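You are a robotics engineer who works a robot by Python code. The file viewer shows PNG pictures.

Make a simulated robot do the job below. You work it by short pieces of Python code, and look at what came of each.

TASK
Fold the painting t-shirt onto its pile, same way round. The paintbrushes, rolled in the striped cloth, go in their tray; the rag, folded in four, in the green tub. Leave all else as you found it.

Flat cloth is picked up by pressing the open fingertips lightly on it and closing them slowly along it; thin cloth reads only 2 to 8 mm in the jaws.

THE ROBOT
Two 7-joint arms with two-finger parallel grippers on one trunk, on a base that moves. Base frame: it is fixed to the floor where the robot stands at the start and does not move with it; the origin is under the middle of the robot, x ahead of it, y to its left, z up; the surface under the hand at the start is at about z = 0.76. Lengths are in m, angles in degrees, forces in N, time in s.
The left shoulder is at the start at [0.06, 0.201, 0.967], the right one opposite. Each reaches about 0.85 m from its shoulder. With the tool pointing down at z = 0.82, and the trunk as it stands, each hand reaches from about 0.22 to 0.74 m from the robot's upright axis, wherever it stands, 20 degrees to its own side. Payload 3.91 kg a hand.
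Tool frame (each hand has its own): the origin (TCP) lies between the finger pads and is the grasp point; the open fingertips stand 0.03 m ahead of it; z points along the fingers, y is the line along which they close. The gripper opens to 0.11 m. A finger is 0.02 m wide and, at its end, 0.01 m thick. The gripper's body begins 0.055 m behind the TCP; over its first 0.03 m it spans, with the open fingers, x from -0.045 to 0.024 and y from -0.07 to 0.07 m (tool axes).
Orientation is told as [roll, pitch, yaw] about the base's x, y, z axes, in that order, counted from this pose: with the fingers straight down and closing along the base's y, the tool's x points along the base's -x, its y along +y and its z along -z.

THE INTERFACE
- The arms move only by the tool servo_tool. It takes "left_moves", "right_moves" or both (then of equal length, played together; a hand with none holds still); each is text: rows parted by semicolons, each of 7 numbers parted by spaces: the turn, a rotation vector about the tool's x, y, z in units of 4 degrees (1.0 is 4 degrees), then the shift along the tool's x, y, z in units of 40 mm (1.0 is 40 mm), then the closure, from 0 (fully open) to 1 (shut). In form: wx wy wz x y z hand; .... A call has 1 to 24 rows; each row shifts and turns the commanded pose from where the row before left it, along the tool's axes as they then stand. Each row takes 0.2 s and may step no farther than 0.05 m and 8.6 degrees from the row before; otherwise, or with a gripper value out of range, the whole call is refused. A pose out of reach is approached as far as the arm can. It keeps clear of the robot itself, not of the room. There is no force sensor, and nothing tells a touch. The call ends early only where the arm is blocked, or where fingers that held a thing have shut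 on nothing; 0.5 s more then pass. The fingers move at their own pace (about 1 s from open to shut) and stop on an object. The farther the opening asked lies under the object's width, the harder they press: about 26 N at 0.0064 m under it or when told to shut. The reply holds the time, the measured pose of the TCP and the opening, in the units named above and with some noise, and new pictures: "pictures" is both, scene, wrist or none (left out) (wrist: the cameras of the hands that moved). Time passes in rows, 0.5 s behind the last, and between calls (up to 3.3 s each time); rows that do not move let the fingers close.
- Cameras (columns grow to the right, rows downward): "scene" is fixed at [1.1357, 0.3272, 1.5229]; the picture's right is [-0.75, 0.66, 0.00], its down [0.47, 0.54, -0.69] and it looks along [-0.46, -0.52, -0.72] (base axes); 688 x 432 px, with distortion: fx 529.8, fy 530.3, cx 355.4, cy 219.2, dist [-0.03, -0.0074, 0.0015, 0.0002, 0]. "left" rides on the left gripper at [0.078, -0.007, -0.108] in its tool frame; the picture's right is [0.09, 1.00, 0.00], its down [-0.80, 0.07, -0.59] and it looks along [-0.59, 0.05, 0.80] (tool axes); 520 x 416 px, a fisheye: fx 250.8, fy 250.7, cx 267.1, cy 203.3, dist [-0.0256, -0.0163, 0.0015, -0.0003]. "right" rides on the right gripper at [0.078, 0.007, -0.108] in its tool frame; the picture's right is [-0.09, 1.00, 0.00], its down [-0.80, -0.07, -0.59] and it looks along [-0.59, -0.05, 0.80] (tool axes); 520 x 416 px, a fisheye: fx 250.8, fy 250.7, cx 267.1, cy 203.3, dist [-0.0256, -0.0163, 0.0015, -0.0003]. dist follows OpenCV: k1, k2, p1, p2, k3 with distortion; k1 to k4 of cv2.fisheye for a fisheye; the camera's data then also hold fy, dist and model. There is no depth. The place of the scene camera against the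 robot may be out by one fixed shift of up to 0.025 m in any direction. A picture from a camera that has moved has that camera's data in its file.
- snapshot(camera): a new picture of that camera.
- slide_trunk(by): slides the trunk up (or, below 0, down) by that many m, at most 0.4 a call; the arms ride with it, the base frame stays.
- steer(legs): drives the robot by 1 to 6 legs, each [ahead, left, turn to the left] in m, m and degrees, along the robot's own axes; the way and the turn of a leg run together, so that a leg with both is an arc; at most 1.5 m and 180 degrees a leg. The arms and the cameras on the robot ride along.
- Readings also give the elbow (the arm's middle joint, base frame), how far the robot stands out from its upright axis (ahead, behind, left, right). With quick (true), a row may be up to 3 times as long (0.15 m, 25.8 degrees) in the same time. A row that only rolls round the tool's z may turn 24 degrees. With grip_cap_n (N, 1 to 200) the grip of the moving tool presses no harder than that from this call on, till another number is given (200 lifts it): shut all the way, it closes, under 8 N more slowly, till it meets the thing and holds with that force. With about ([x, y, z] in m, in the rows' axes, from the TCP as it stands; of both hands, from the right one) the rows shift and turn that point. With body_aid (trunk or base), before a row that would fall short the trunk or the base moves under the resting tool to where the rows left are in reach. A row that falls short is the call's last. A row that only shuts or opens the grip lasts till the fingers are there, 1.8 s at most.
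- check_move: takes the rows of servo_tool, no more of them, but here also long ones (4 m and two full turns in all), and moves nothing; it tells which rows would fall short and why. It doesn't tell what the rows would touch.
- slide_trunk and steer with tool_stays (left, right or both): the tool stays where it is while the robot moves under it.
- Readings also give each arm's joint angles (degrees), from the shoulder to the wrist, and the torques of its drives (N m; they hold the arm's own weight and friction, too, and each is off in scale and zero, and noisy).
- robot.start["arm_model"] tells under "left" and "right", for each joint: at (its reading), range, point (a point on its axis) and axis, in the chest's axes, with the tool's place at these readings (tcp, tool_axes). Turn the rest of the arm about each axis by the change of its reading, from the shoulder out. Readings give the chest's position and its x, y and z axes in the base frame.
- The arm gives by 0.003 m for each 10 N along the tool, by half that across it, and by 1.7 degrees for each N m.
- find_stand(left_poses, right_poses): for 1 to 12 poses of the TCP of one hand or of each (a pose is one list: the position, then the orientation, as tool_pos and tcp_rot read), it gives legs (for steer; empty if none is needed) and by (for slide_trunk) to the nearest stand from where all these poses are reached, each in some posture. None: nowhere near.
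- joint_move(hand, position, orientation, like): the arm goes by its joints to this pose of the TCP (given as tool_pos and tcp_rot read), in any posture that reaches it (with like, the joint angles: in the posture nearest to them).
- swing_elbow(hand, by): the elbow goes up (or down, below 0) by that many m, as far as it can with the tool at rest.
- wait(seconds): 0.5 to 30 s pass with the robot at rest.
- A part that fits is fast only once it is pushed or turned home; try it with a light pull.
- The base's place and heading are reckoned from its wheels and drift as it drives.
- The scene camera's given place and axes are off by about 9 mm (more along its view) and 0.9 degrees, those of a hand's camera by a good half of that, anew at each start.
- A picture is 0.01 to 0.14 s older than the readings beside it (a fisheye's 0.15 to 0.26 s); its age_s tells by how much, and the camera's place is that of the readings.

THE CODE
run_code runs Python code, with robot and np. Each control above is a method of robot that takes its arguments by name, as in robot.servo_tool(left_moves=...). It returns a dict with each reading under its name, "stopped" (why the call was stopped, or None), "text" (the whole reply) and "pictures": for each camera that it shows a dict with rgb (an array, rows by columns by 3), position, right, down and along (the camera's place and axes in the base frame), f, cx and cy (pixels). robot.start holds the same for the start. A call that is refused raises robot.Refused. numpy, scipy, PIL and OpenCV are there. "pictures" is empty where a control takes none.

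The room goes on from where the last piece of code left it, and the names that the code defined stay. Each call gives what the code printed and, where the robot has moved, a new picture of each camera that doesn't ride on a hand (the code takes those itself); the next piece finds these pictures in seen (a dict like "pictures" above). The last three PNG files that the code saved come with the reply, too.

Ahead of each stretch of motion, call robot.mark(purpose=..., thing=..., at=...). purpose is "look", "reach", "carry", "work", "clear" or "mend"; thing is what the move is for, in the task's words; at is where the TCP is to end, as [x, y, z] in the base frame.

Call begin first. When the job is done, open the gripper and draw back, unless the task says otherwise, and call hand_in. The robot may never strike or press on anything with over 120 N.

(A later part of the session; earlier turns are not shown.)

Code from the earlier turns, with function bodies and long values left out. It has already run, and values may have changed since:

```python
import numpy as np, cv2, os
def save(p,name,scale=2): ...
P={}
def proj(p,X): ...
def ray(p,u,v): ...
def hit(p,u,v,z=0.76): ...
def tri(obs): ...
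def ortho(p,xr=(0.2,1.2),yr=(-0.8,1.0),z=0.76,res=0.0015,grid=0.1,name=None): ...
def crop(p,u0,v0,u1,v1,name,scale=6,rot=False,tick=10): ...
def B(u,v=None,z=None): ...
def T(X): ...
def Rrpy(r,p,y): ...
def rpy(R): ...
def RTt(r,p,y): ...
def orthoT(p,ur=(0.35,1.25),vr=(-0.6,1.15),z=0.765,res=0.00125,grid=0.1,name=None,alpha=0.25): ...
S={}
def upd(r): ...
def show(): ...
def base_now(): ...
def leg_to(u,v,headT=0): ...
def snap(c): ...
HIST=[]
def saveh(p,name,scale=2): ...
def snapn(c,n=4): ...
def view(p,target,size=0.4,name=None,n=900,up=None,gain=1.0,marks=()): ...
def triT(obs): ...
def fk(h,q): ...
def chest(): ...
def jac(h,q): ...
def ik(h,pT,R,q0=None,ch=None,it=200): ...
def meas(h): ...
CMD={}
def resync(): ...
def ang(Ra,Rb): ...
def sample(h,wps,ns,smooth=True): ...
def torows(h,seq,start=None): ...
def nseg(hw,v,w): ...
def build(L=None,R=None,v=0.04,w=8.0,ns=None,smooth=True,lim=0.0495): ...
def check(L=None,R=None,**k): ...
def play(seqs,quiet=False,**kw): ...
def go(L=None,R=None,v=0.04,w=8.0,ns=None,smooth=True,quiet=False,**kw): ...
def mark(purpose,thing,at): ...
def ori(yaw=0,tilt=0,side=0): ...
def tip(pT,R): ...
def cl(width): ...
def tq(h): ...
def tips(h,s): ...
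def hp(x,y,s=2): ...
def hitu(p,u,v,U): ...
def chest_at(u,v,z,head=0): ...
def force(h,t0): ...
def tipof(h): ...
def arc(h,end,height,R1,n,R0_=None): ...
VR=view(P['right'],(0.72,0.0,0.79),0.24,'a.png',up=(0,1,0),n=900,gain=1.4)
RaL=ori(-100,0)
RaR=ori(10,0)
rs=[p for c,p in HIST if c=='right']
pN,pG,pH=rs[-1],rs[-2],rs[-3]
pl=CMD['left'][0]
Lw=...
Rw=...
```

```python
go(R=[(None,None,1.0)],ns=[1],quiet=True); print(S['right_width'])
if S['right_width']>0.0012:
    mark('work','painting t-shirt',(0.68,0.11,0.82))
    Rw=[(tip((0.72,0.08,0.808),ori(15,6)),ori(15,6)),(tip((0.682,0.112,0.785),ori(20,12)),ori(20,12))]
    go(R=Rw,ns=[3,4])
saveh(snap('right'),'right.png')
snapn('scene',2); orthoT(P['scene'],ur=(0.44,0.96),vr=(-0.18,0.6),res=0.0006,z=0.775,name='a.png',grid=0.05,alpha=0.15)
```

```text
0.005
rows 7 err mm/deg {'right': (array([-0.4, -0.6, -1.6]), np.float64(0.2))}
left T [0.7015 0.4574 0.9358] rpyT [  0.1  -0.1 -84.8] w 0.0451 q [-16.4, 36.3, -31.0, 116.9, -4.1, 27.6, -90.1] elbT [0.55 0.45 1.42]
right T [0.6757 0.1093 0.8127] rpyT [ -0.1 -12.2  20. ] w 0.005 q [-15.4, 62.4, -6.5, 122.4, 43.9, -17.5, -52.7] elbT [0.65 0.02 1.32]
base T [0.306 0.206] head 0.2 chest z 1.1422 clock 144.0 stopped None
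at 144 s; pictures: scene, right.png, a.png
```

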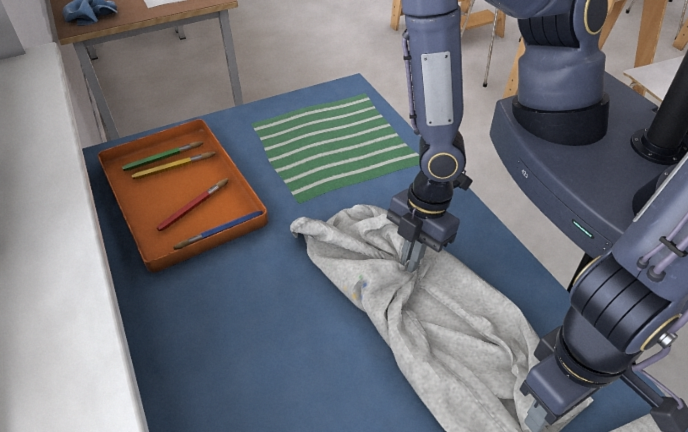

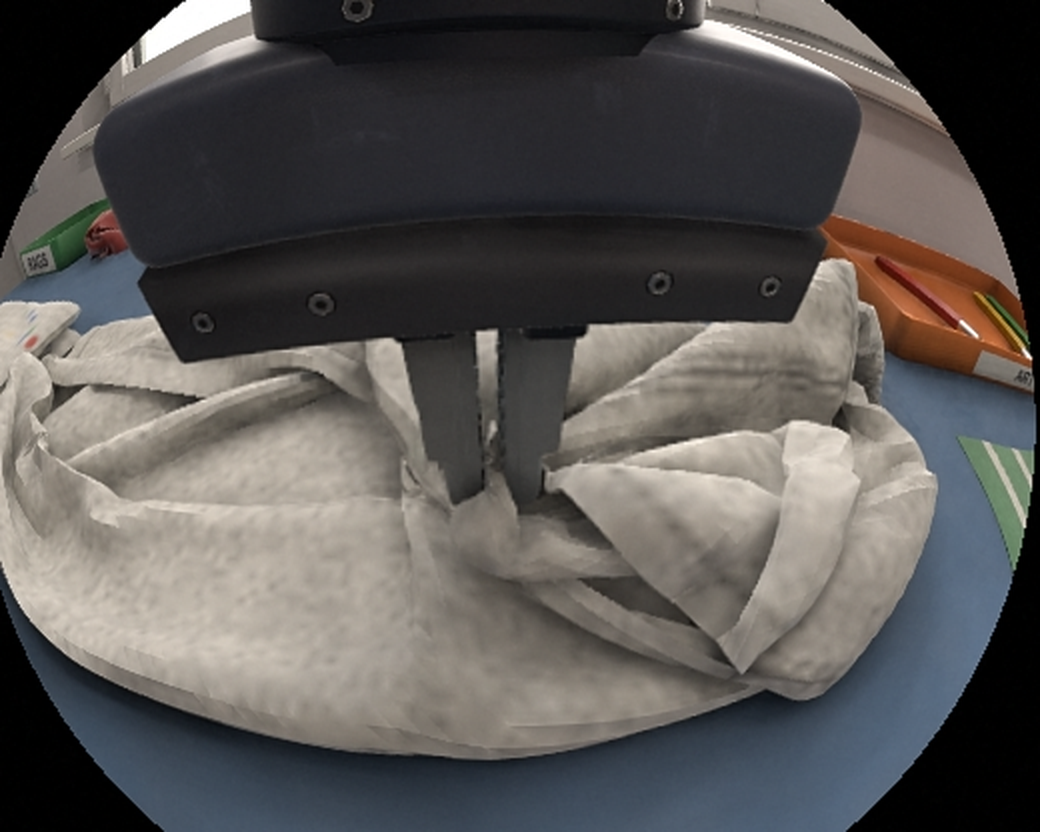

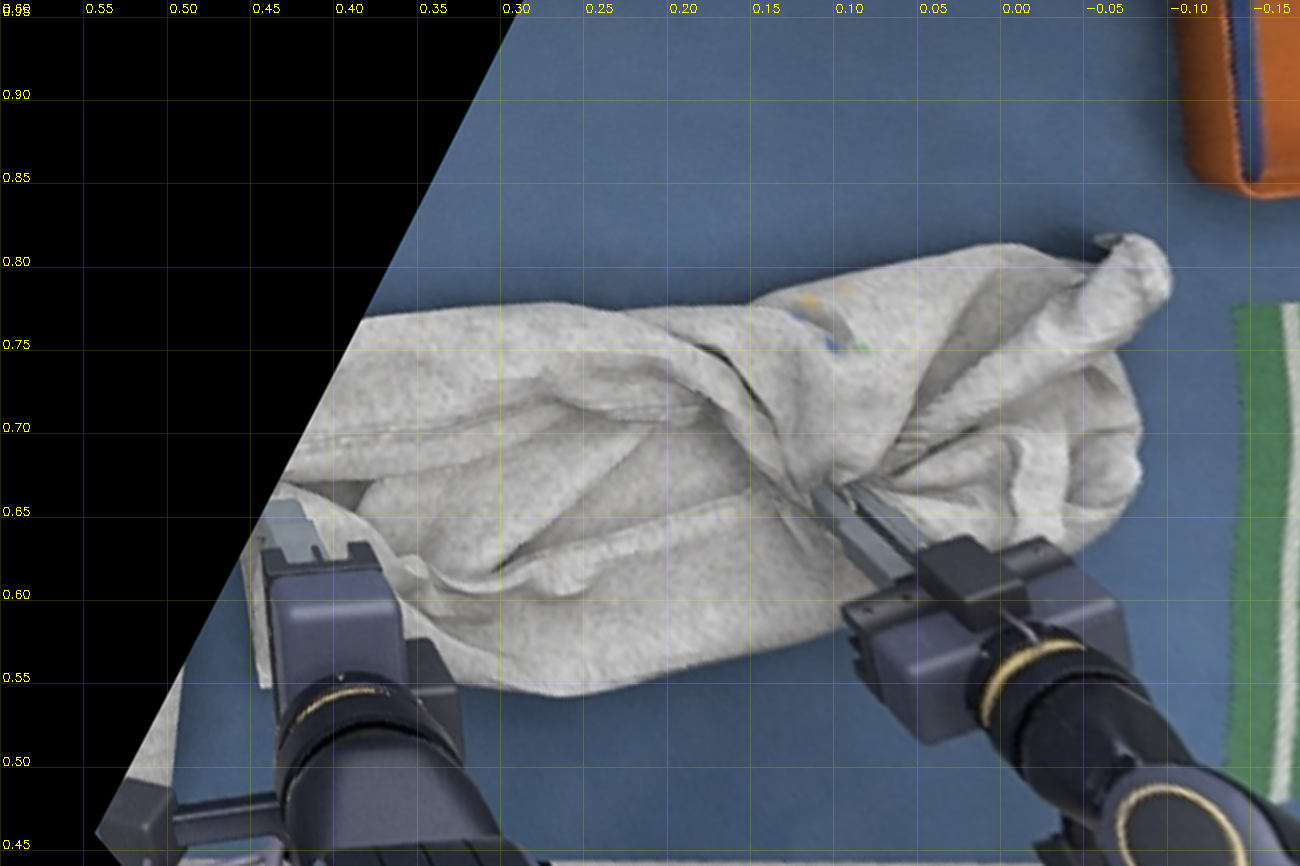

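```python
mark('mend','painting t-shirt',(0.765,0.075,0.815))
Rw=[(tip((0.725,0.09,0.797),ori(15,6)),ori(15,6)),(tip((0.77,0.075,0.787),RaR),RaR)]
go(R=Rw,ns=[3,3])
saveh(snap('right'),'right.png')
snapn('scene',2); orthoT(P['scene'],ur=(0.44,0.96),vr=(-0.18,0.6),res=0.0006,z=0.775,name='a.png',grid=0.05,alpha=0.15)
```

```text
rows 6 err mm/deg {'right': (array([-1.2, -0.1, -1.2]), np.float64(0.3))}
left T [0.7013 0.4578 0.9358] rpyT [  0.1  -0.2 -84.8] w 0.0451 q [-16.5, 36.2, -31.1, 116.9, -4.1, 27.6, -90.1] elbT [0.55 0.45 1.42]
right T [0.7688 0.0749 0.8158] rpyT [ 0.1  0.  10.3] w 0.0048 q [-35.1, 74.4, -43.0, 97.6, 48.9, 30.1, -38.2] elbT [0.63 0.15 1.29]
base T [0.306 0.206] head 0.2 chest z 1.1422 clock 146.1 stopped None
at 146 s; pictures: scene, right.png, a.png
```

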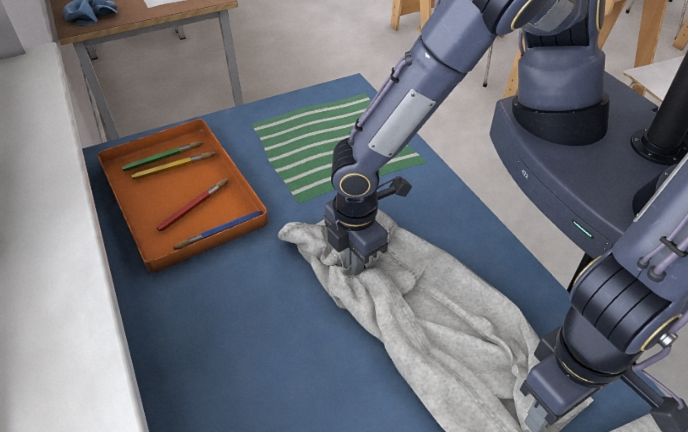

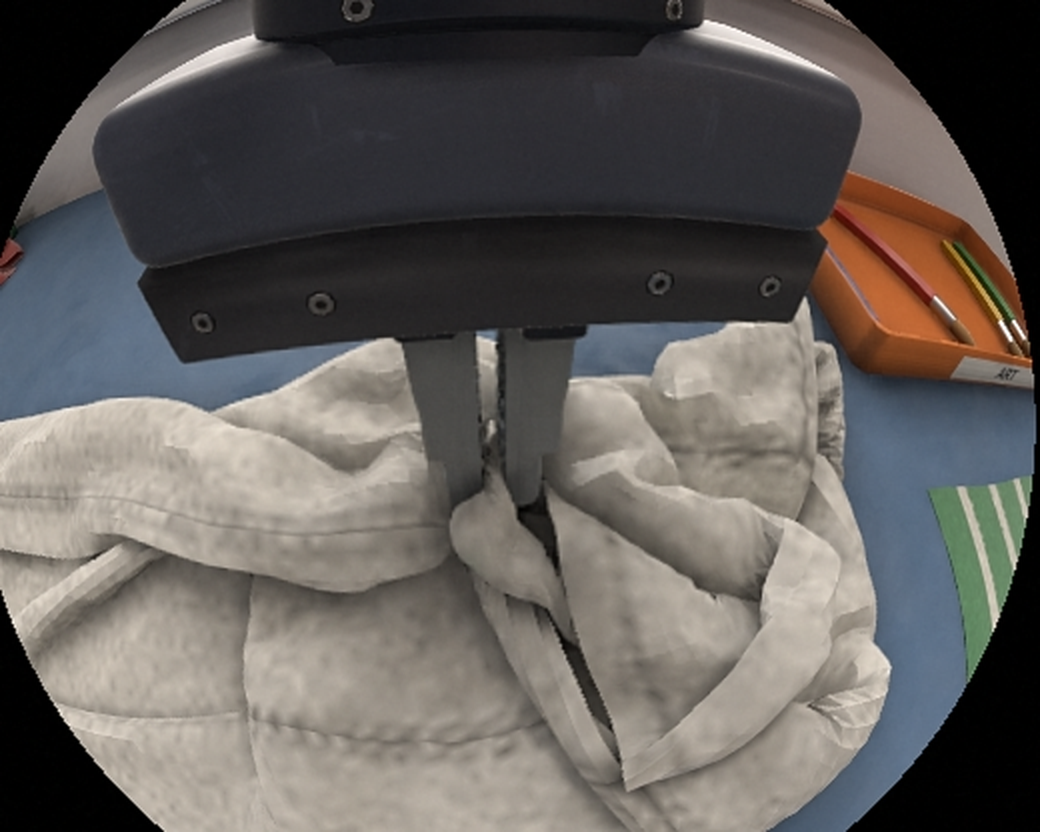

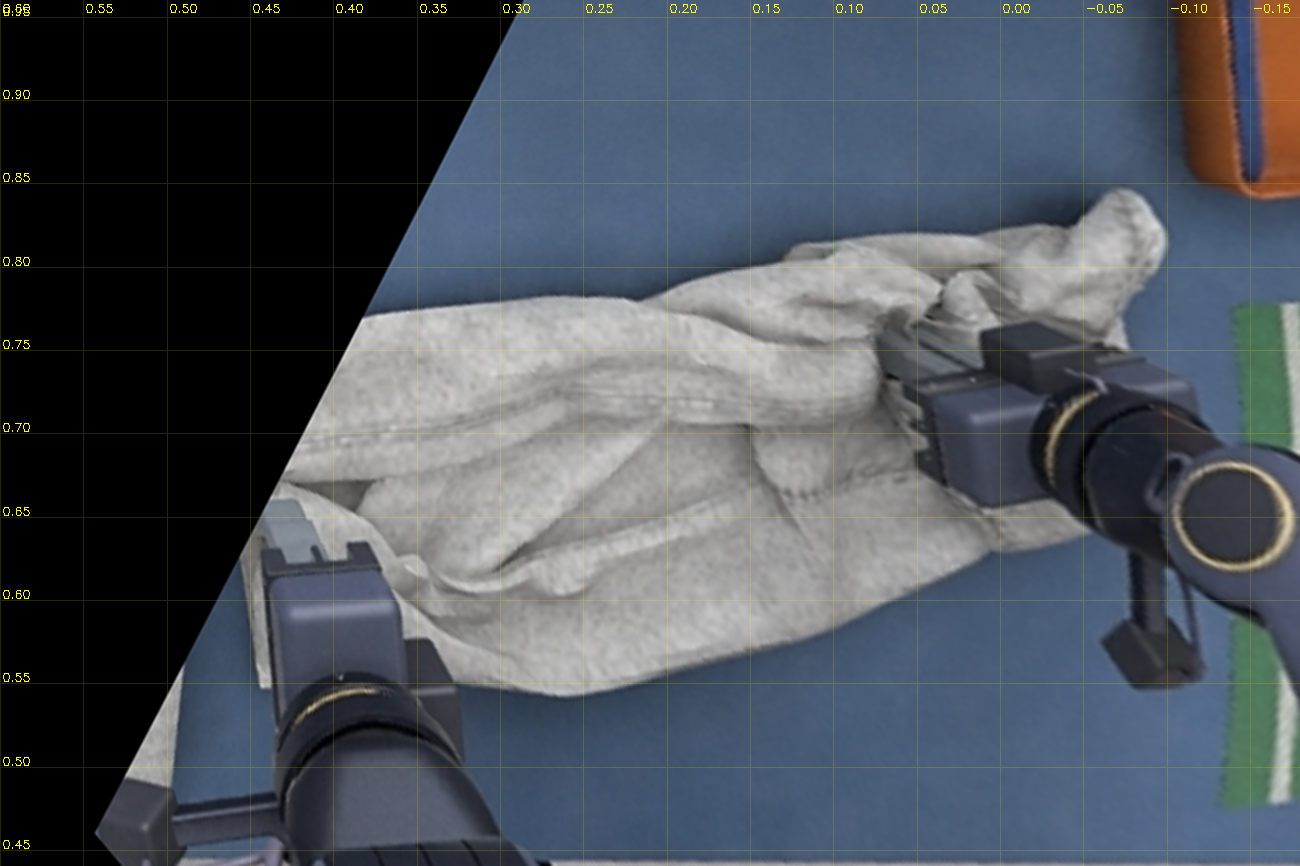

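```python
Rw=arc('right',(0.935,0.135,0.778),0.055,ori(10,15),9)
mark('mend','painting t-shirt',Rw[-1][0])
go(R=Rw,ns=[1]*9,smooth=False)
saveh(snap('right'),'right.png')
snapn('scene',2); orthoT(P['scene'],ur=(0.5,1.1),vr=(-0.18,0.6),res=0.0006,z=0.775,name='a.png',grid=0.05,alpha=0.15)
```

```text
rows 9 err mm/deg {'right': (array([-1.3,  0.5, -1.4]), np.float64(0.3))}
left T [0.7007 0.4581 0.936 ] rpyT [  0.1  -0.2 -84.8] w 0.0451 q [-16.5, 36.2, -31.1, 117.0, -4.1, 27.5, -90.1] elbT [0.55 0.45 1.42]
right T [0.9261 0.1342 0.8056] rpyT [  0.  -14.9  10.3] w 0.0046 q [-31.5, 86.9, -46.7, 66.9, 50.4, 32.5, -27.0] elbT [0.65 0.16 1.22]
base T [0.306 0.206] head 0.2 chest z 1.1425 clock 148.6 stopped None
at 149 s; pictures: scene, right.png, a.png
```

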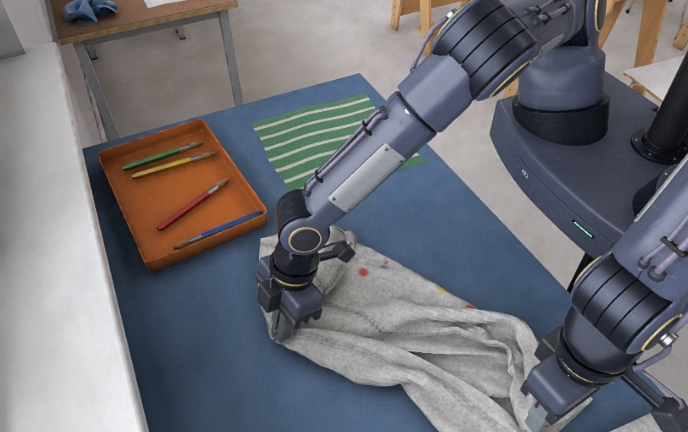

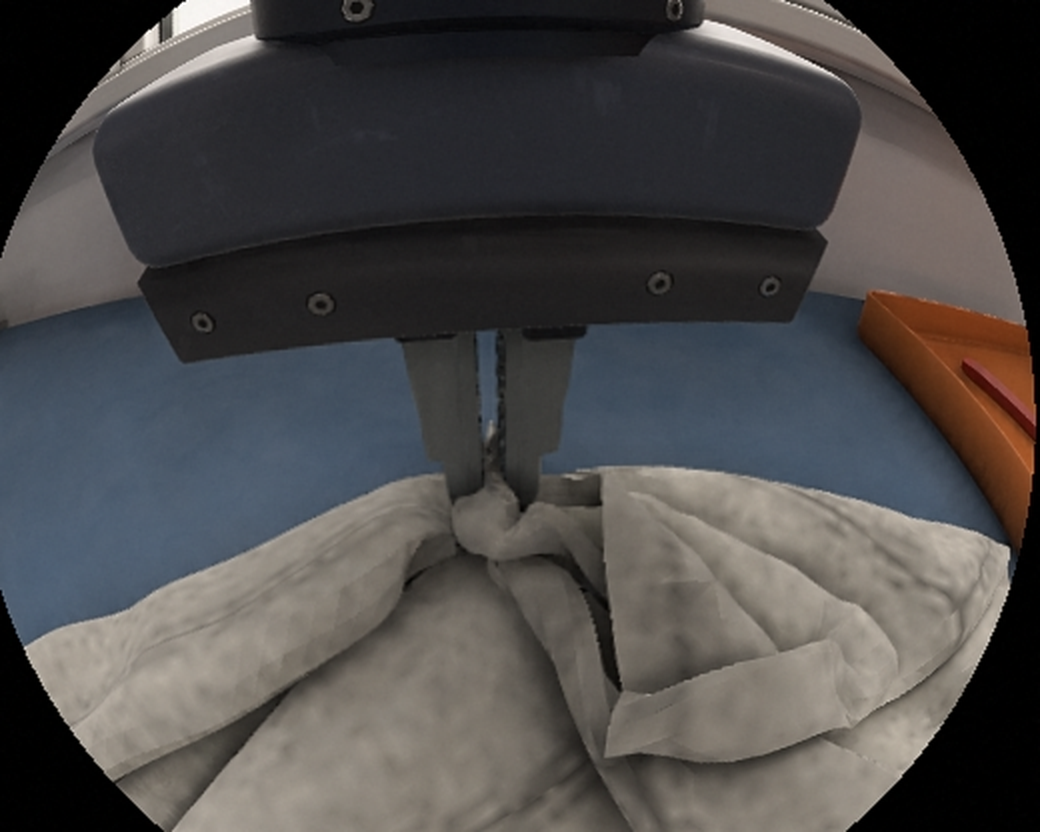

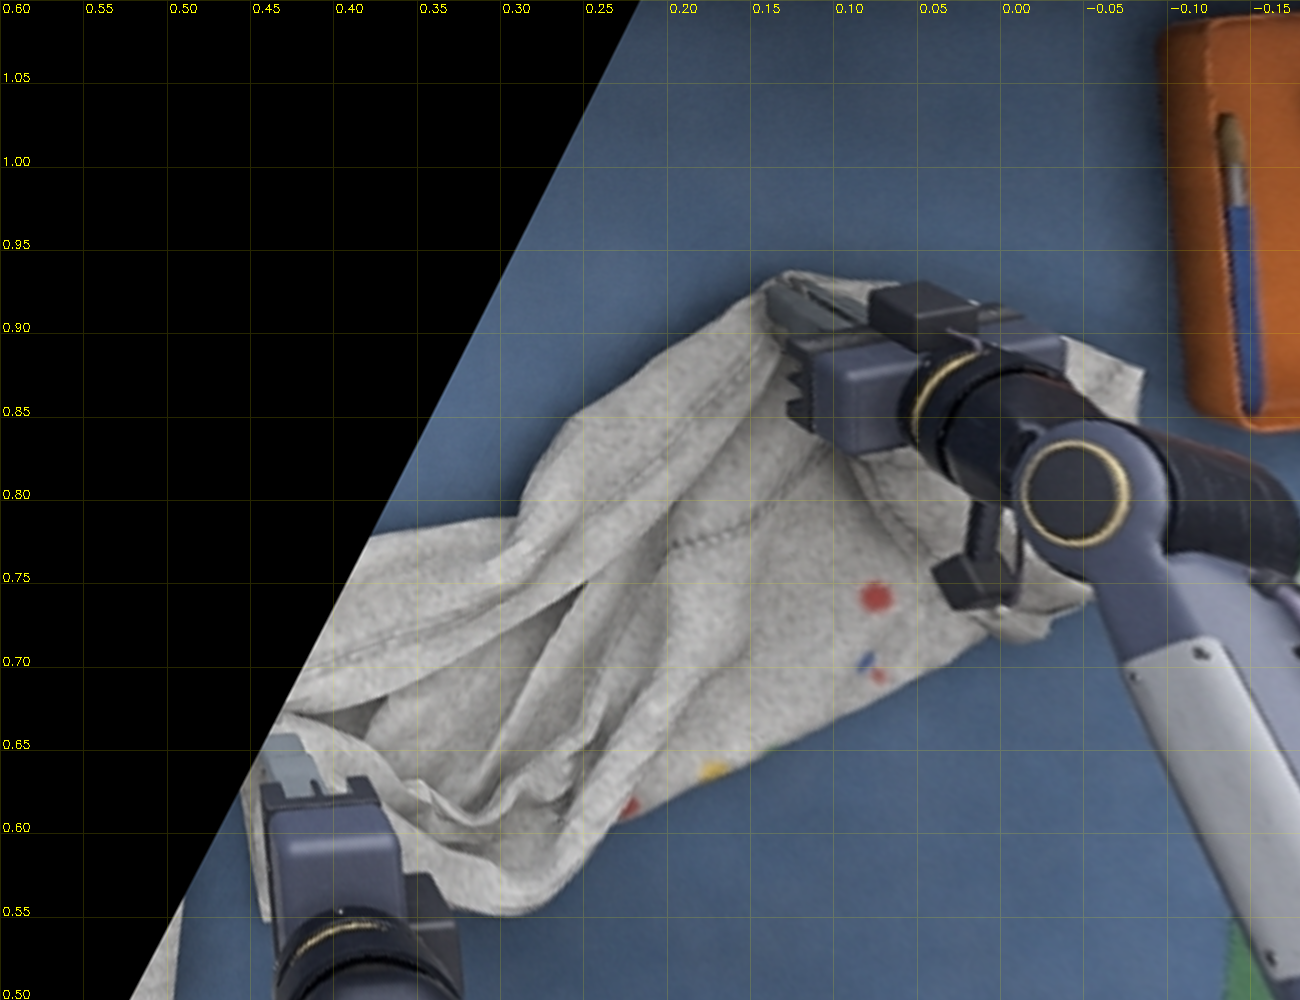

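```python
pr=CMD['right'][0]
Rw=[(None,None,cl(0.03)),(pr+[-0.01,0,0.06],None,cl(0.04)),((0.84,0.05,0.99),ori(10,5),cl(0.06))]
mark('mend','painting t-shirt',Rw[-1][0])
go(R=Rw,ns=[2,2,None],v=0.035)
for c in P: snapn(c,3)
for c,n_ in zip(['scene','right'],'ab'): orthoT(P[c],ur=(0.5,1.05),vr=(-0.18,0.6),res=0.0006,z=0.775,name=n_+'.png',grid=0.05,alpha=0.15)
saveh(P['left'],'left.png')
```

```text
rows 9 err mm/deg {'right': (array([-1.3, -0. , -1.2]), np.float64(0.1))}
left T [0.701  0.4579 0.9359] rpyT [  0.   -0.2 -84.8] w 0.0451 q [-16.5, 36.2, -31.1, 117.0, -4.1, 27.7, -90.1] elbT [0.55 0.45 1.42]
right T [0.8387 0.05   0.9888] rpyT [ 0.  -5.1 10.1] w 0.0605 q [-43.4, 60.2, -60.0, 89.6, 38.7, 51.4, -31.8] elbT [0.57 0.13 1.37]
base T [0.306 0.206] head 0.2 chest z 1.142 clock 151.4 stopped None
at 151 s; pictures: scene, a.png, b.png, left.png
```

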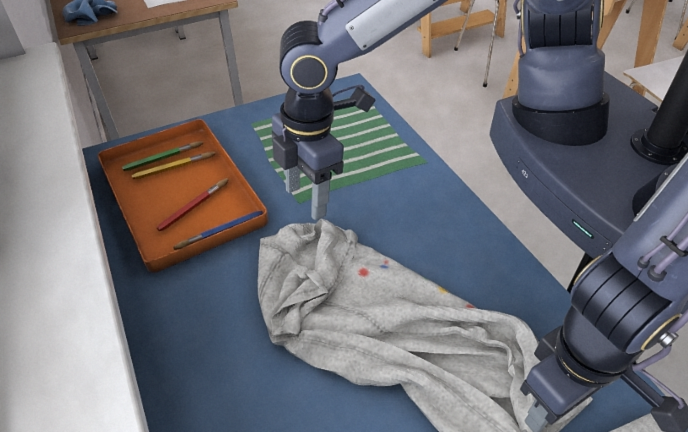

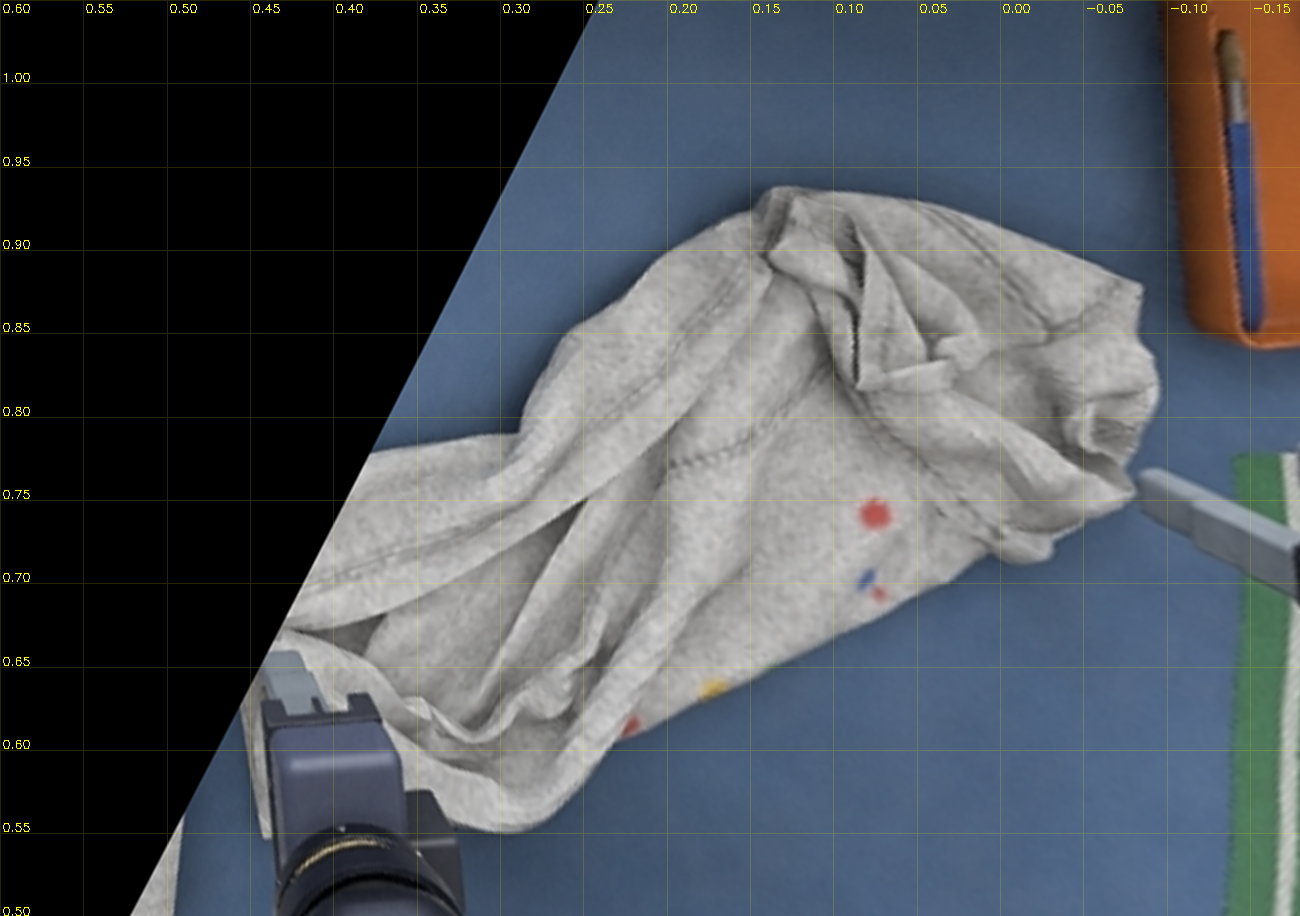

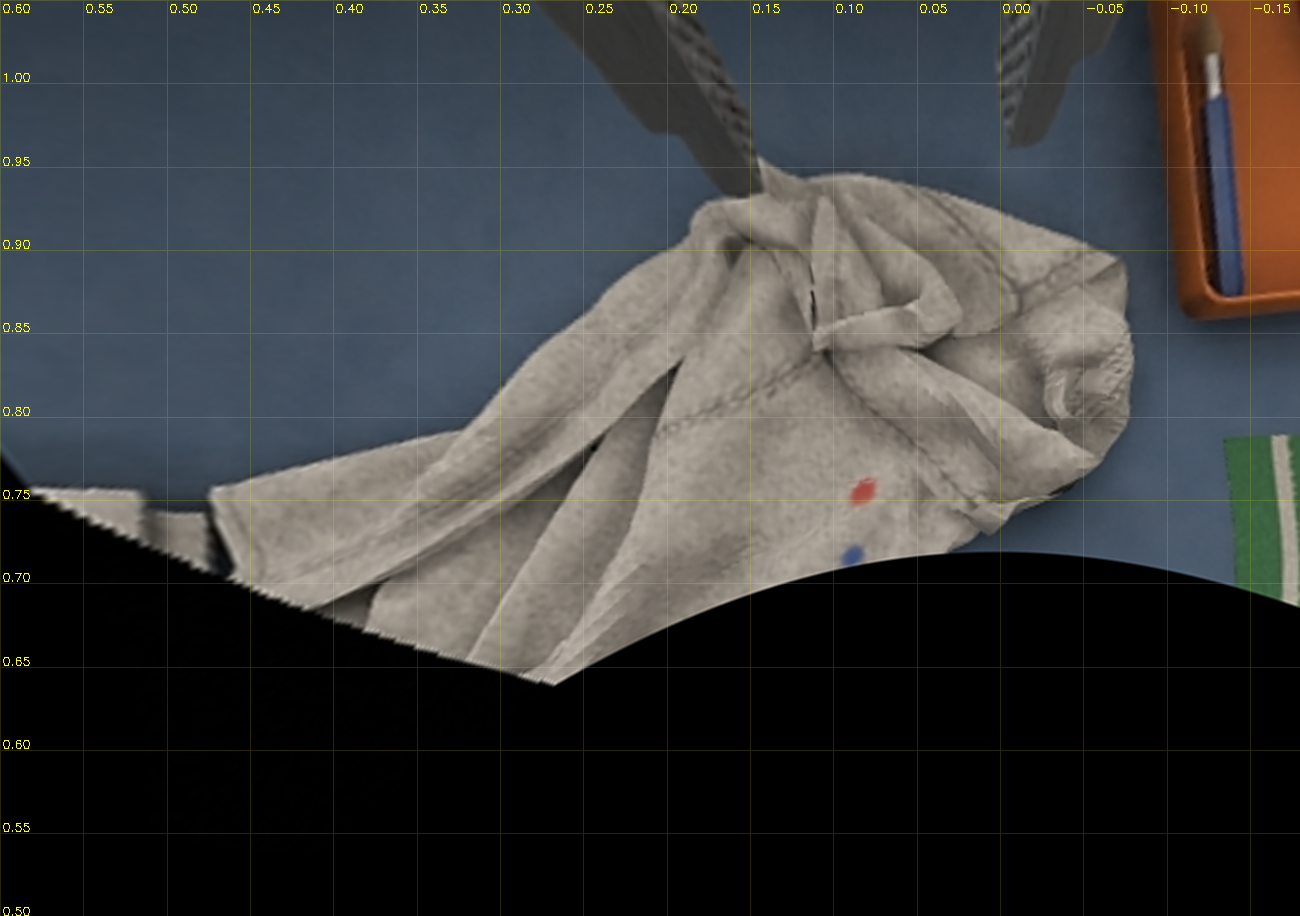

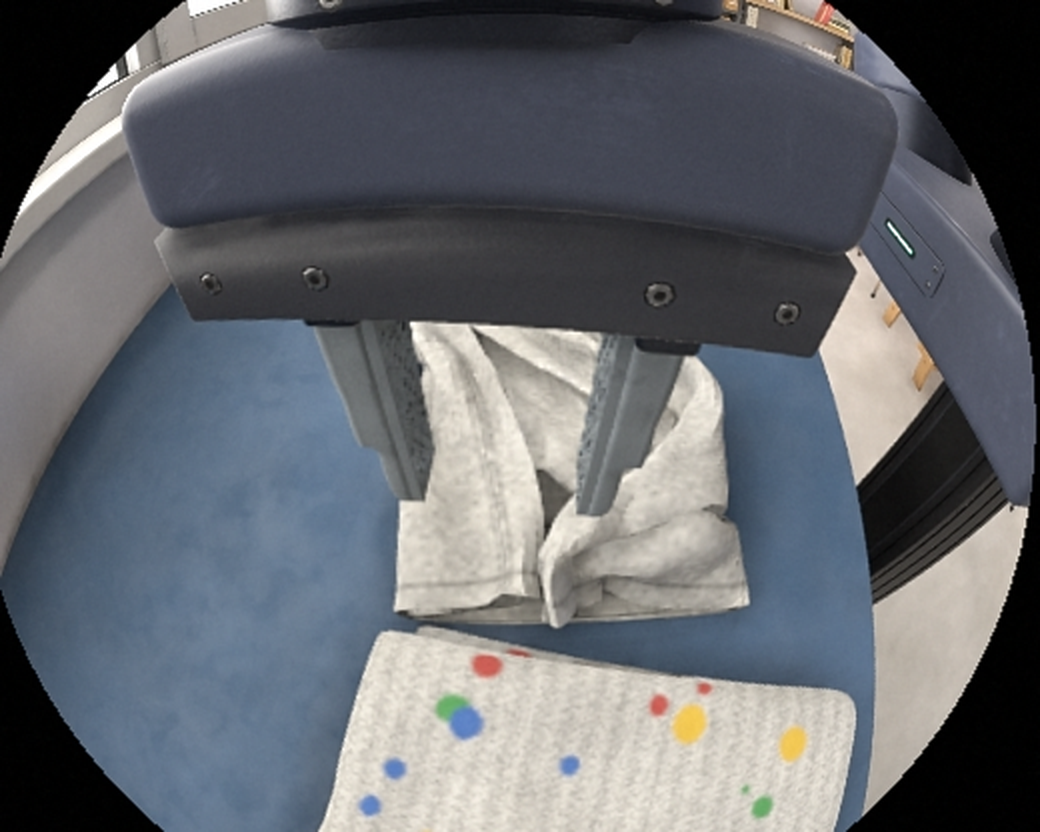

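```python
VR=view(P['right'],(0.80,0.0,0.785),0.24,'a.png',up=(1,0,0),n=1000,gain=1.7)
VS=view(P['scene'],(0.80,0.0,0.785),0.24,'b.png',up=(1,0,0),n=1000,gain=1.9)
saveh(P['right'],'c.png')
```

```text
at 151 s; pictures: a.png, b.png, c.png
```

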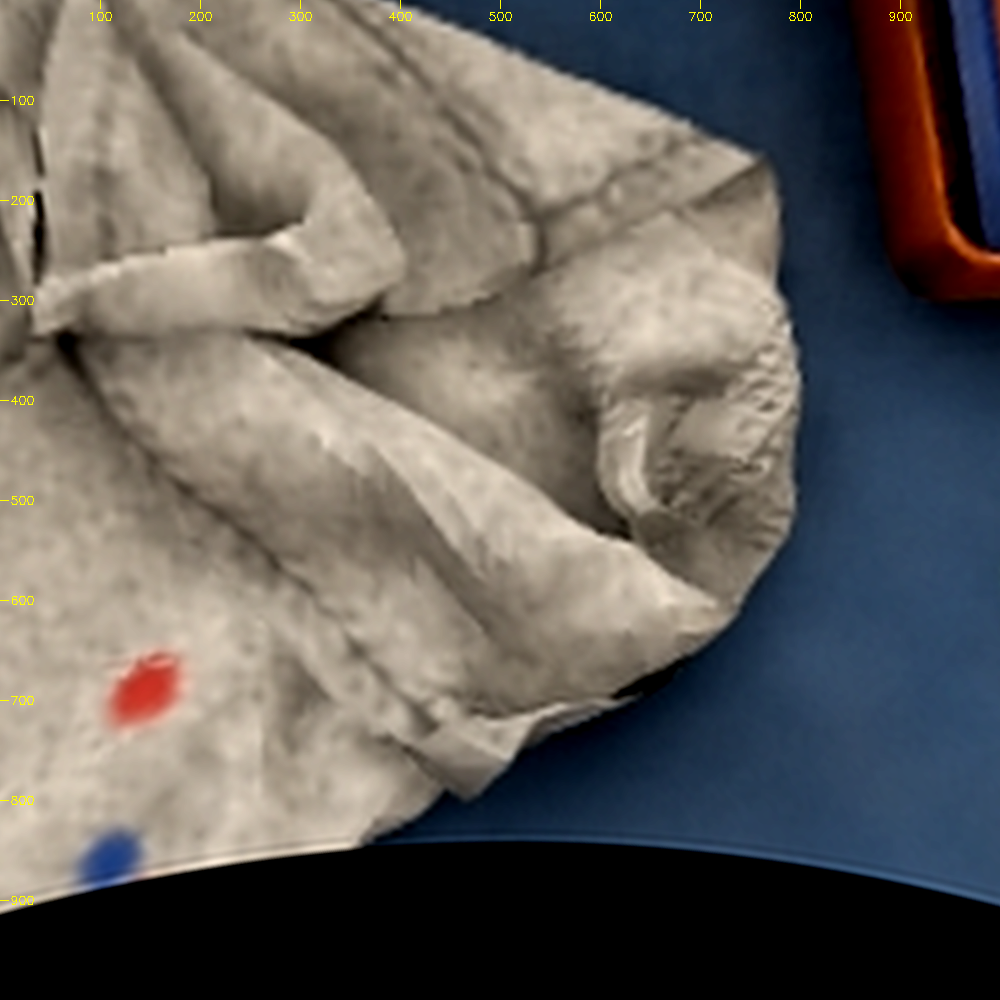

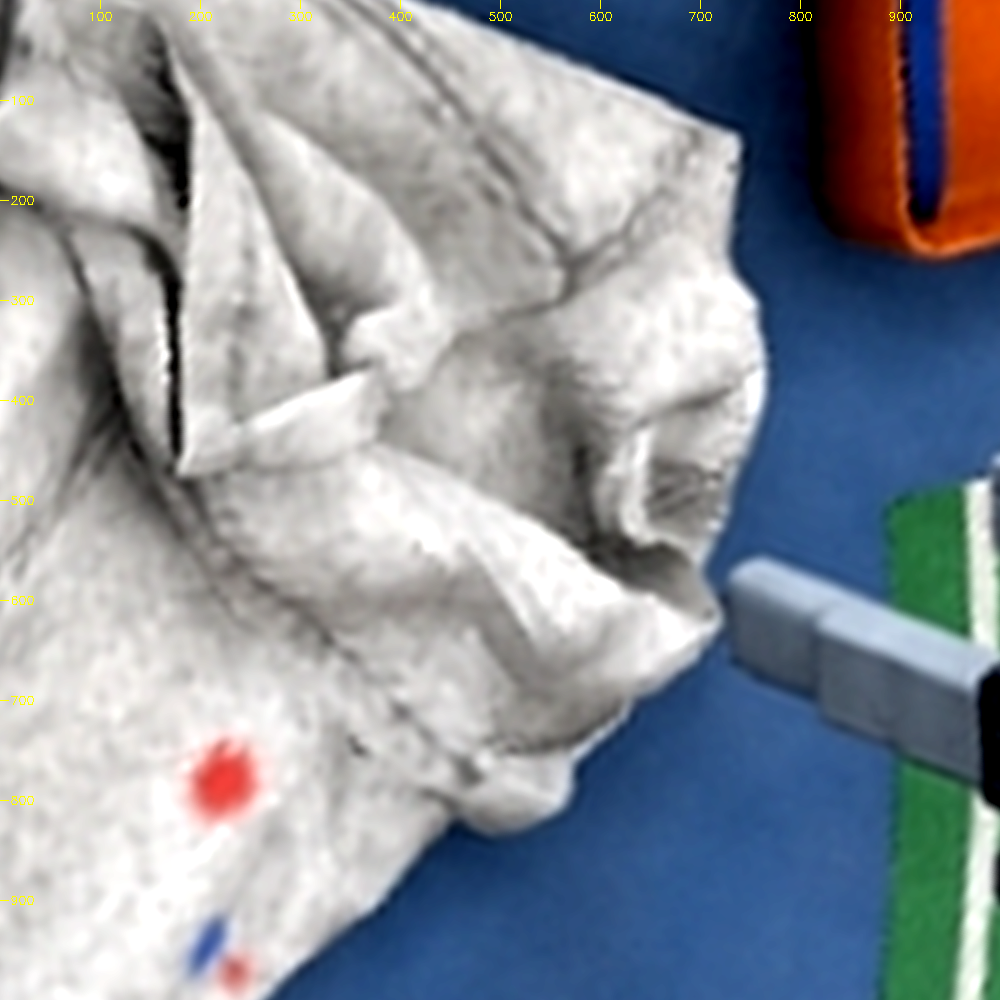

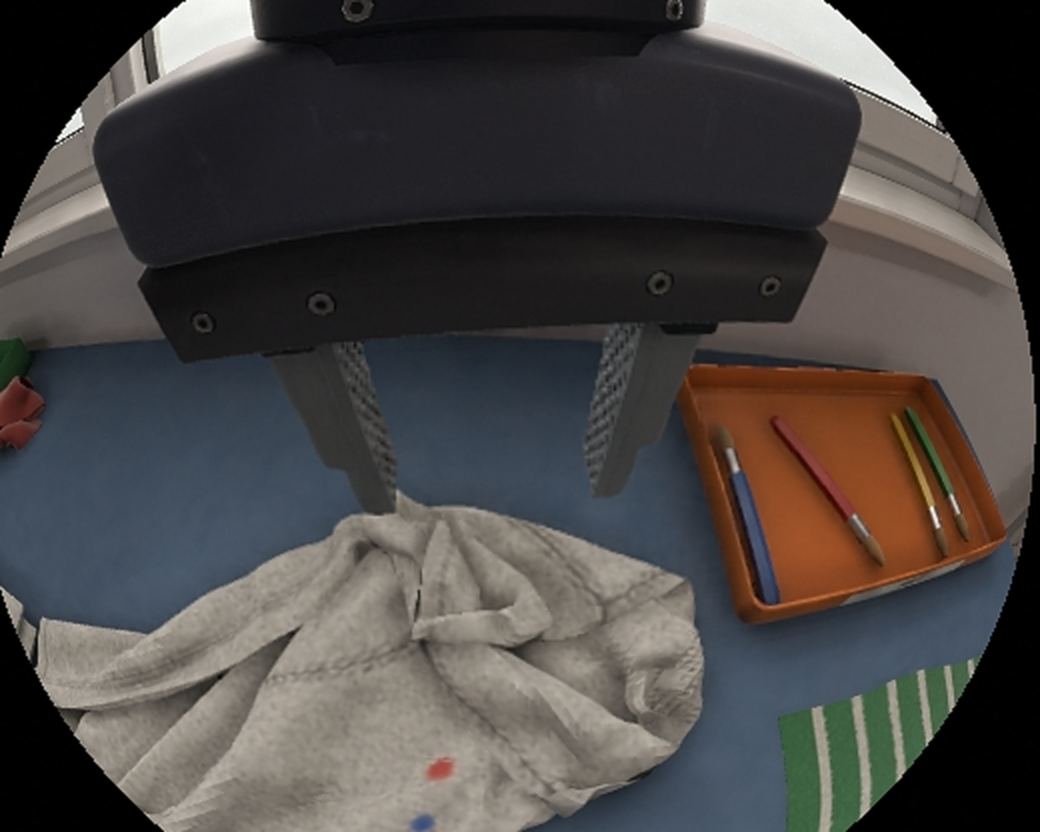

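```python
PR0=P['right']; VR0=VR; PL0=P['left']
mark('mend','painting t-shirt',(0.742,-0.005,0.81))
upd(robot.steer(legs=[leg_to(0.225,0.20)])); resync()
RaL=ori(-88,0); RaR=ori(110,0)
Lw=[(tip((0.655,0.465,0.85),RaL),RaL,cl(0.04))]
Rw=[(tip((0.738,-0.012,0.87),RaR),RaR,cl(0.05))]
r=check(L=Lw,R=Rw,w=8)
if 'every row' in r['text']:
    go(L=Lw,R=Rw,w=8)
    for c in ('left','right'): snapn(c,2)
    VR=view(P['right'],(0.75,-0.01,0.785),0.16,'a.png',up=(0,0,1),n=900,gain=1.5)
    VL=view(P['left'],(0.655,0.46,0.78),0.14,'b.png',up=(0,0,1),n=900,gain=1.5)
    VL0=view(PL0,(0.655,0.46,0.78),0.14,'c.png',up=(0,0,1),n=900,gain=1.5)
```

```text
rows [13] | every row is in reach
rows 13 err mm/deg {'left': (array([ 0.4, -0.2,  0.4]), np.float64(0.1)), 'right': (array([ 0.4, -0.7,  0.2]), np.float64(0.3))}
left T [0.6554 0.4648 0.8804] rpyT [  0.    0.  -87.9] w 0.0421 q [-7.3, 46.7, -25.5, 108.0, -3.4, 24.4, -95.1] elbT [0.52 0.45 1.37]
right T [ 0.7384 -0.0127  0.9002] rpyT [ 1.000e-01 -0.000e+00  1.103e+02] w 0.0514 q [-20.0, 56.5, -34.0, 90.4, 12.5, 38.6, -120.6] elbT [0.54 0.02 1.35]
base T [0.218 0.199] head 0.0 chest z 1.1417 clock 155.9 stopped None
at 156 s; pictures: scene, a.png, b.png, c.png
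```

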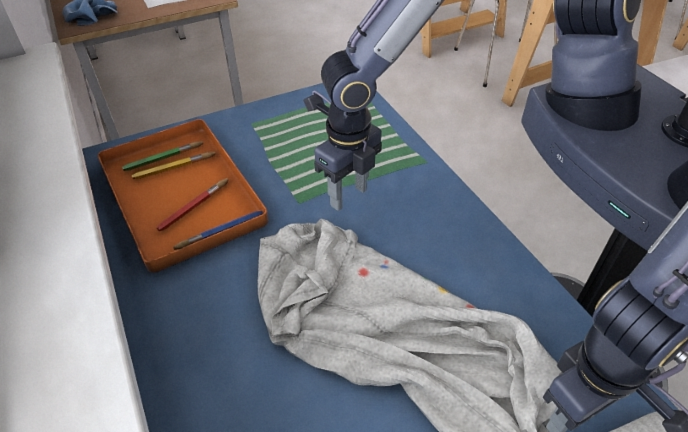

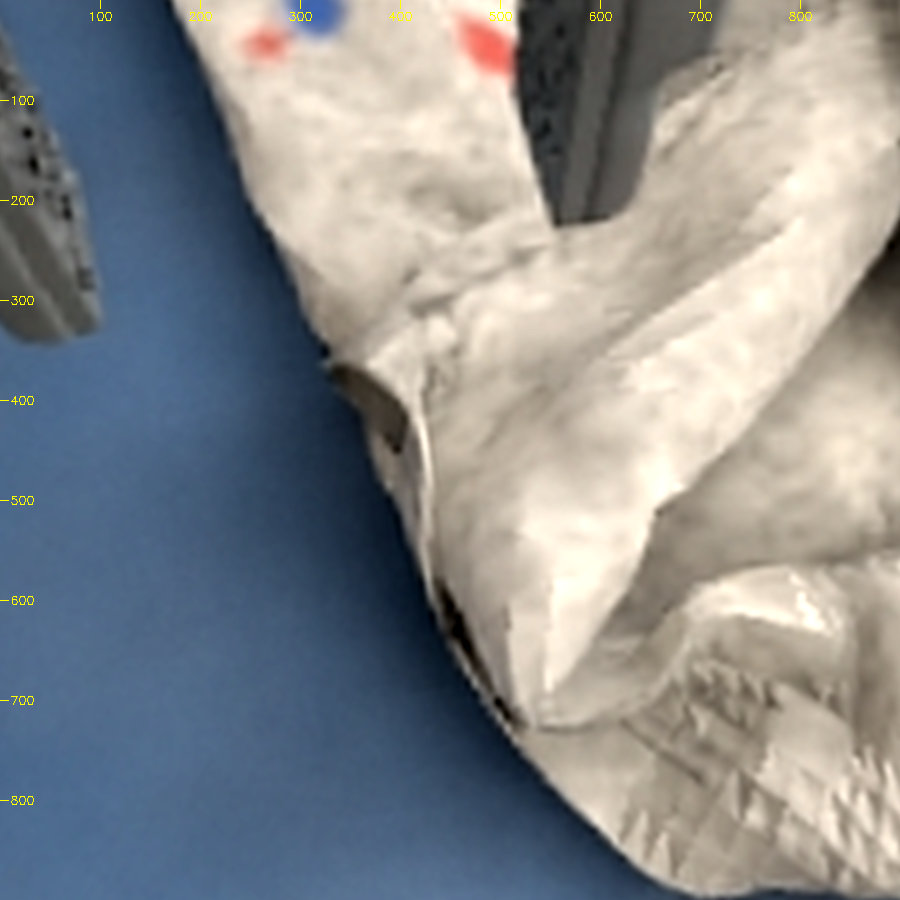

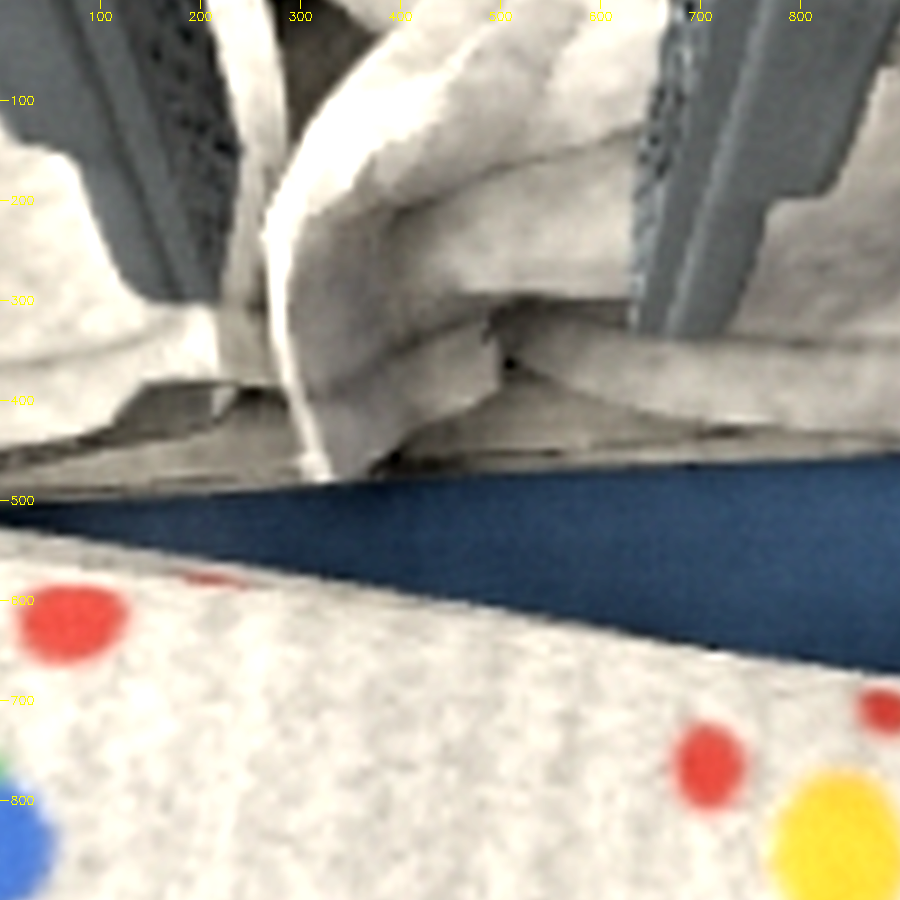

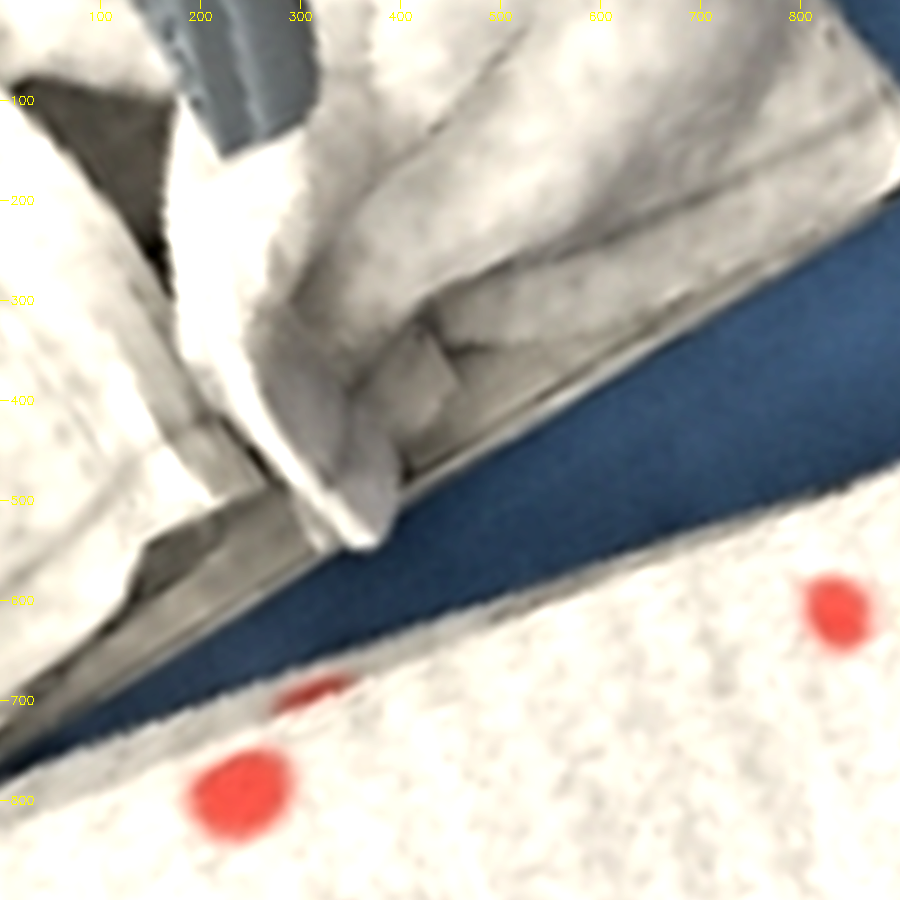

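```python
print('L tip',triT([(VL,325,478),(VL0,365,545)]),'L knee',triT([(VL,500,385),(VL0,458,390)]),'redspot',triT([(VL,72,622),(VL0,243,792)]))
print('R flap corner',triT([(VR,330,368),(VR0,465,798)]))
print('R sleeve corner',triT([(VR,545,695),(VR0,720,605)]))
print('R flap top',triT([(VR,425,440),(VR0,540,712)]))
print('R seam',triT([(VR,425,325),(VR0,430,725)]))
print('blue',triT([(VR,310,8),(VR0,112,858)]),'red',triT([(VR,490,45),(VR0,145,690)]))
```

```text
L tip (array([0.673 , 0.47  , 0.7874]), array([0.0007, 0.0007])) L knee (array([0.6493, 0.4513, 0.7837]), array([0.0017, 0.0017])) redspot (array([0.7024, 0.4984, 0.7991]), array([0.0006, 0.0006]))
R flap corner (array([0.7274, 0.0069, 0.7764]), array([0.0022, 0.0022]))
R sleeve corner (array([ 0.7727, -0.0521,  0.791 ]), array([0.0022, 0.0022]))
R flap top (array([ 0.7477, -0.0093,  0.7875]), array([0.0022, 0.0022]))
R seam (array([0.7445, 0.0158, 0.7808]), array([0.0023, 0.0023]))
blue (array([0.7131, 0.0873, 0.7762]), array([0.004, 0.004])) red (array([0.7512, 0.0817, 0.7775]), array([0.0037, 0.0037]))
at 156 s; pictures: none, as the robot has not moved
```

```python
print('ridge',triT([(VR,655,515),(VR0,630,545)]),triT([(VR,800,220),(VR0,385,465)]),'collar bump',triT([(VR,800,590),(VR0,630,430)]))
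RaR=ori(60,0)
Lw=[(tip((0.668,0.459,0.81),RaL),RaL,cl(0.032)),(tip((0.668,0.459,0.778),RaL),RaL)]
Rw=[(tip((0.775,-0.03,0.825),ori(68,0)),ori(68,0),cl(0.04)),(tip((0.777,-0.033,0.780),RaR),RaR)]
mark('mend','painting t-shirt',Rw[-1][0])
go(L=Lw,R=Rw,w=8,v=0.016)
saveh(snap('left'),'left.png'); saveh(snap('right'),'right.png')
```

```text
ridge (array([ 0.7852, -0.0256,  0.8103]), array([0.0013, 0.0013])) (array([0.8039, 0.0287, 0.8102]), array([0.0007, 0.0007])) collar bump (array([ 0.8136, -0.0302,  0.7924]), array([0.0028, 0.0028]))
rows 9 err mm/deg {'left': (array([0.5, 0.2, 0.4]), np.float64(0.1)), 'right': (array([ 0.2,  0.2, -0.2]), np.float64(0.2))}
left T [0.6685 0.4592 0.8084] rpyT [ -0.1   0.  -87.9] w 0.0331 q [-2.2, 58.6, -22.3, 101.6, -2.8, 18.4, -94.4] elbT [0.57 0.45 1.31]
right T [ 0.7772 -0.0328  0.8098] rpyT [ 0.   0.  59.8] w 0.0374 q [-14.9, 73.7, -39.8, 76.2, 29.4, 38.8, -82.1] elbT [0.59 0.04 1.26]
base T [0.218 0.199] head 0.0 chest z 1.1414 clock 158.5 stopped None
at 159 s; pictures: scene, left.png, right.png
```

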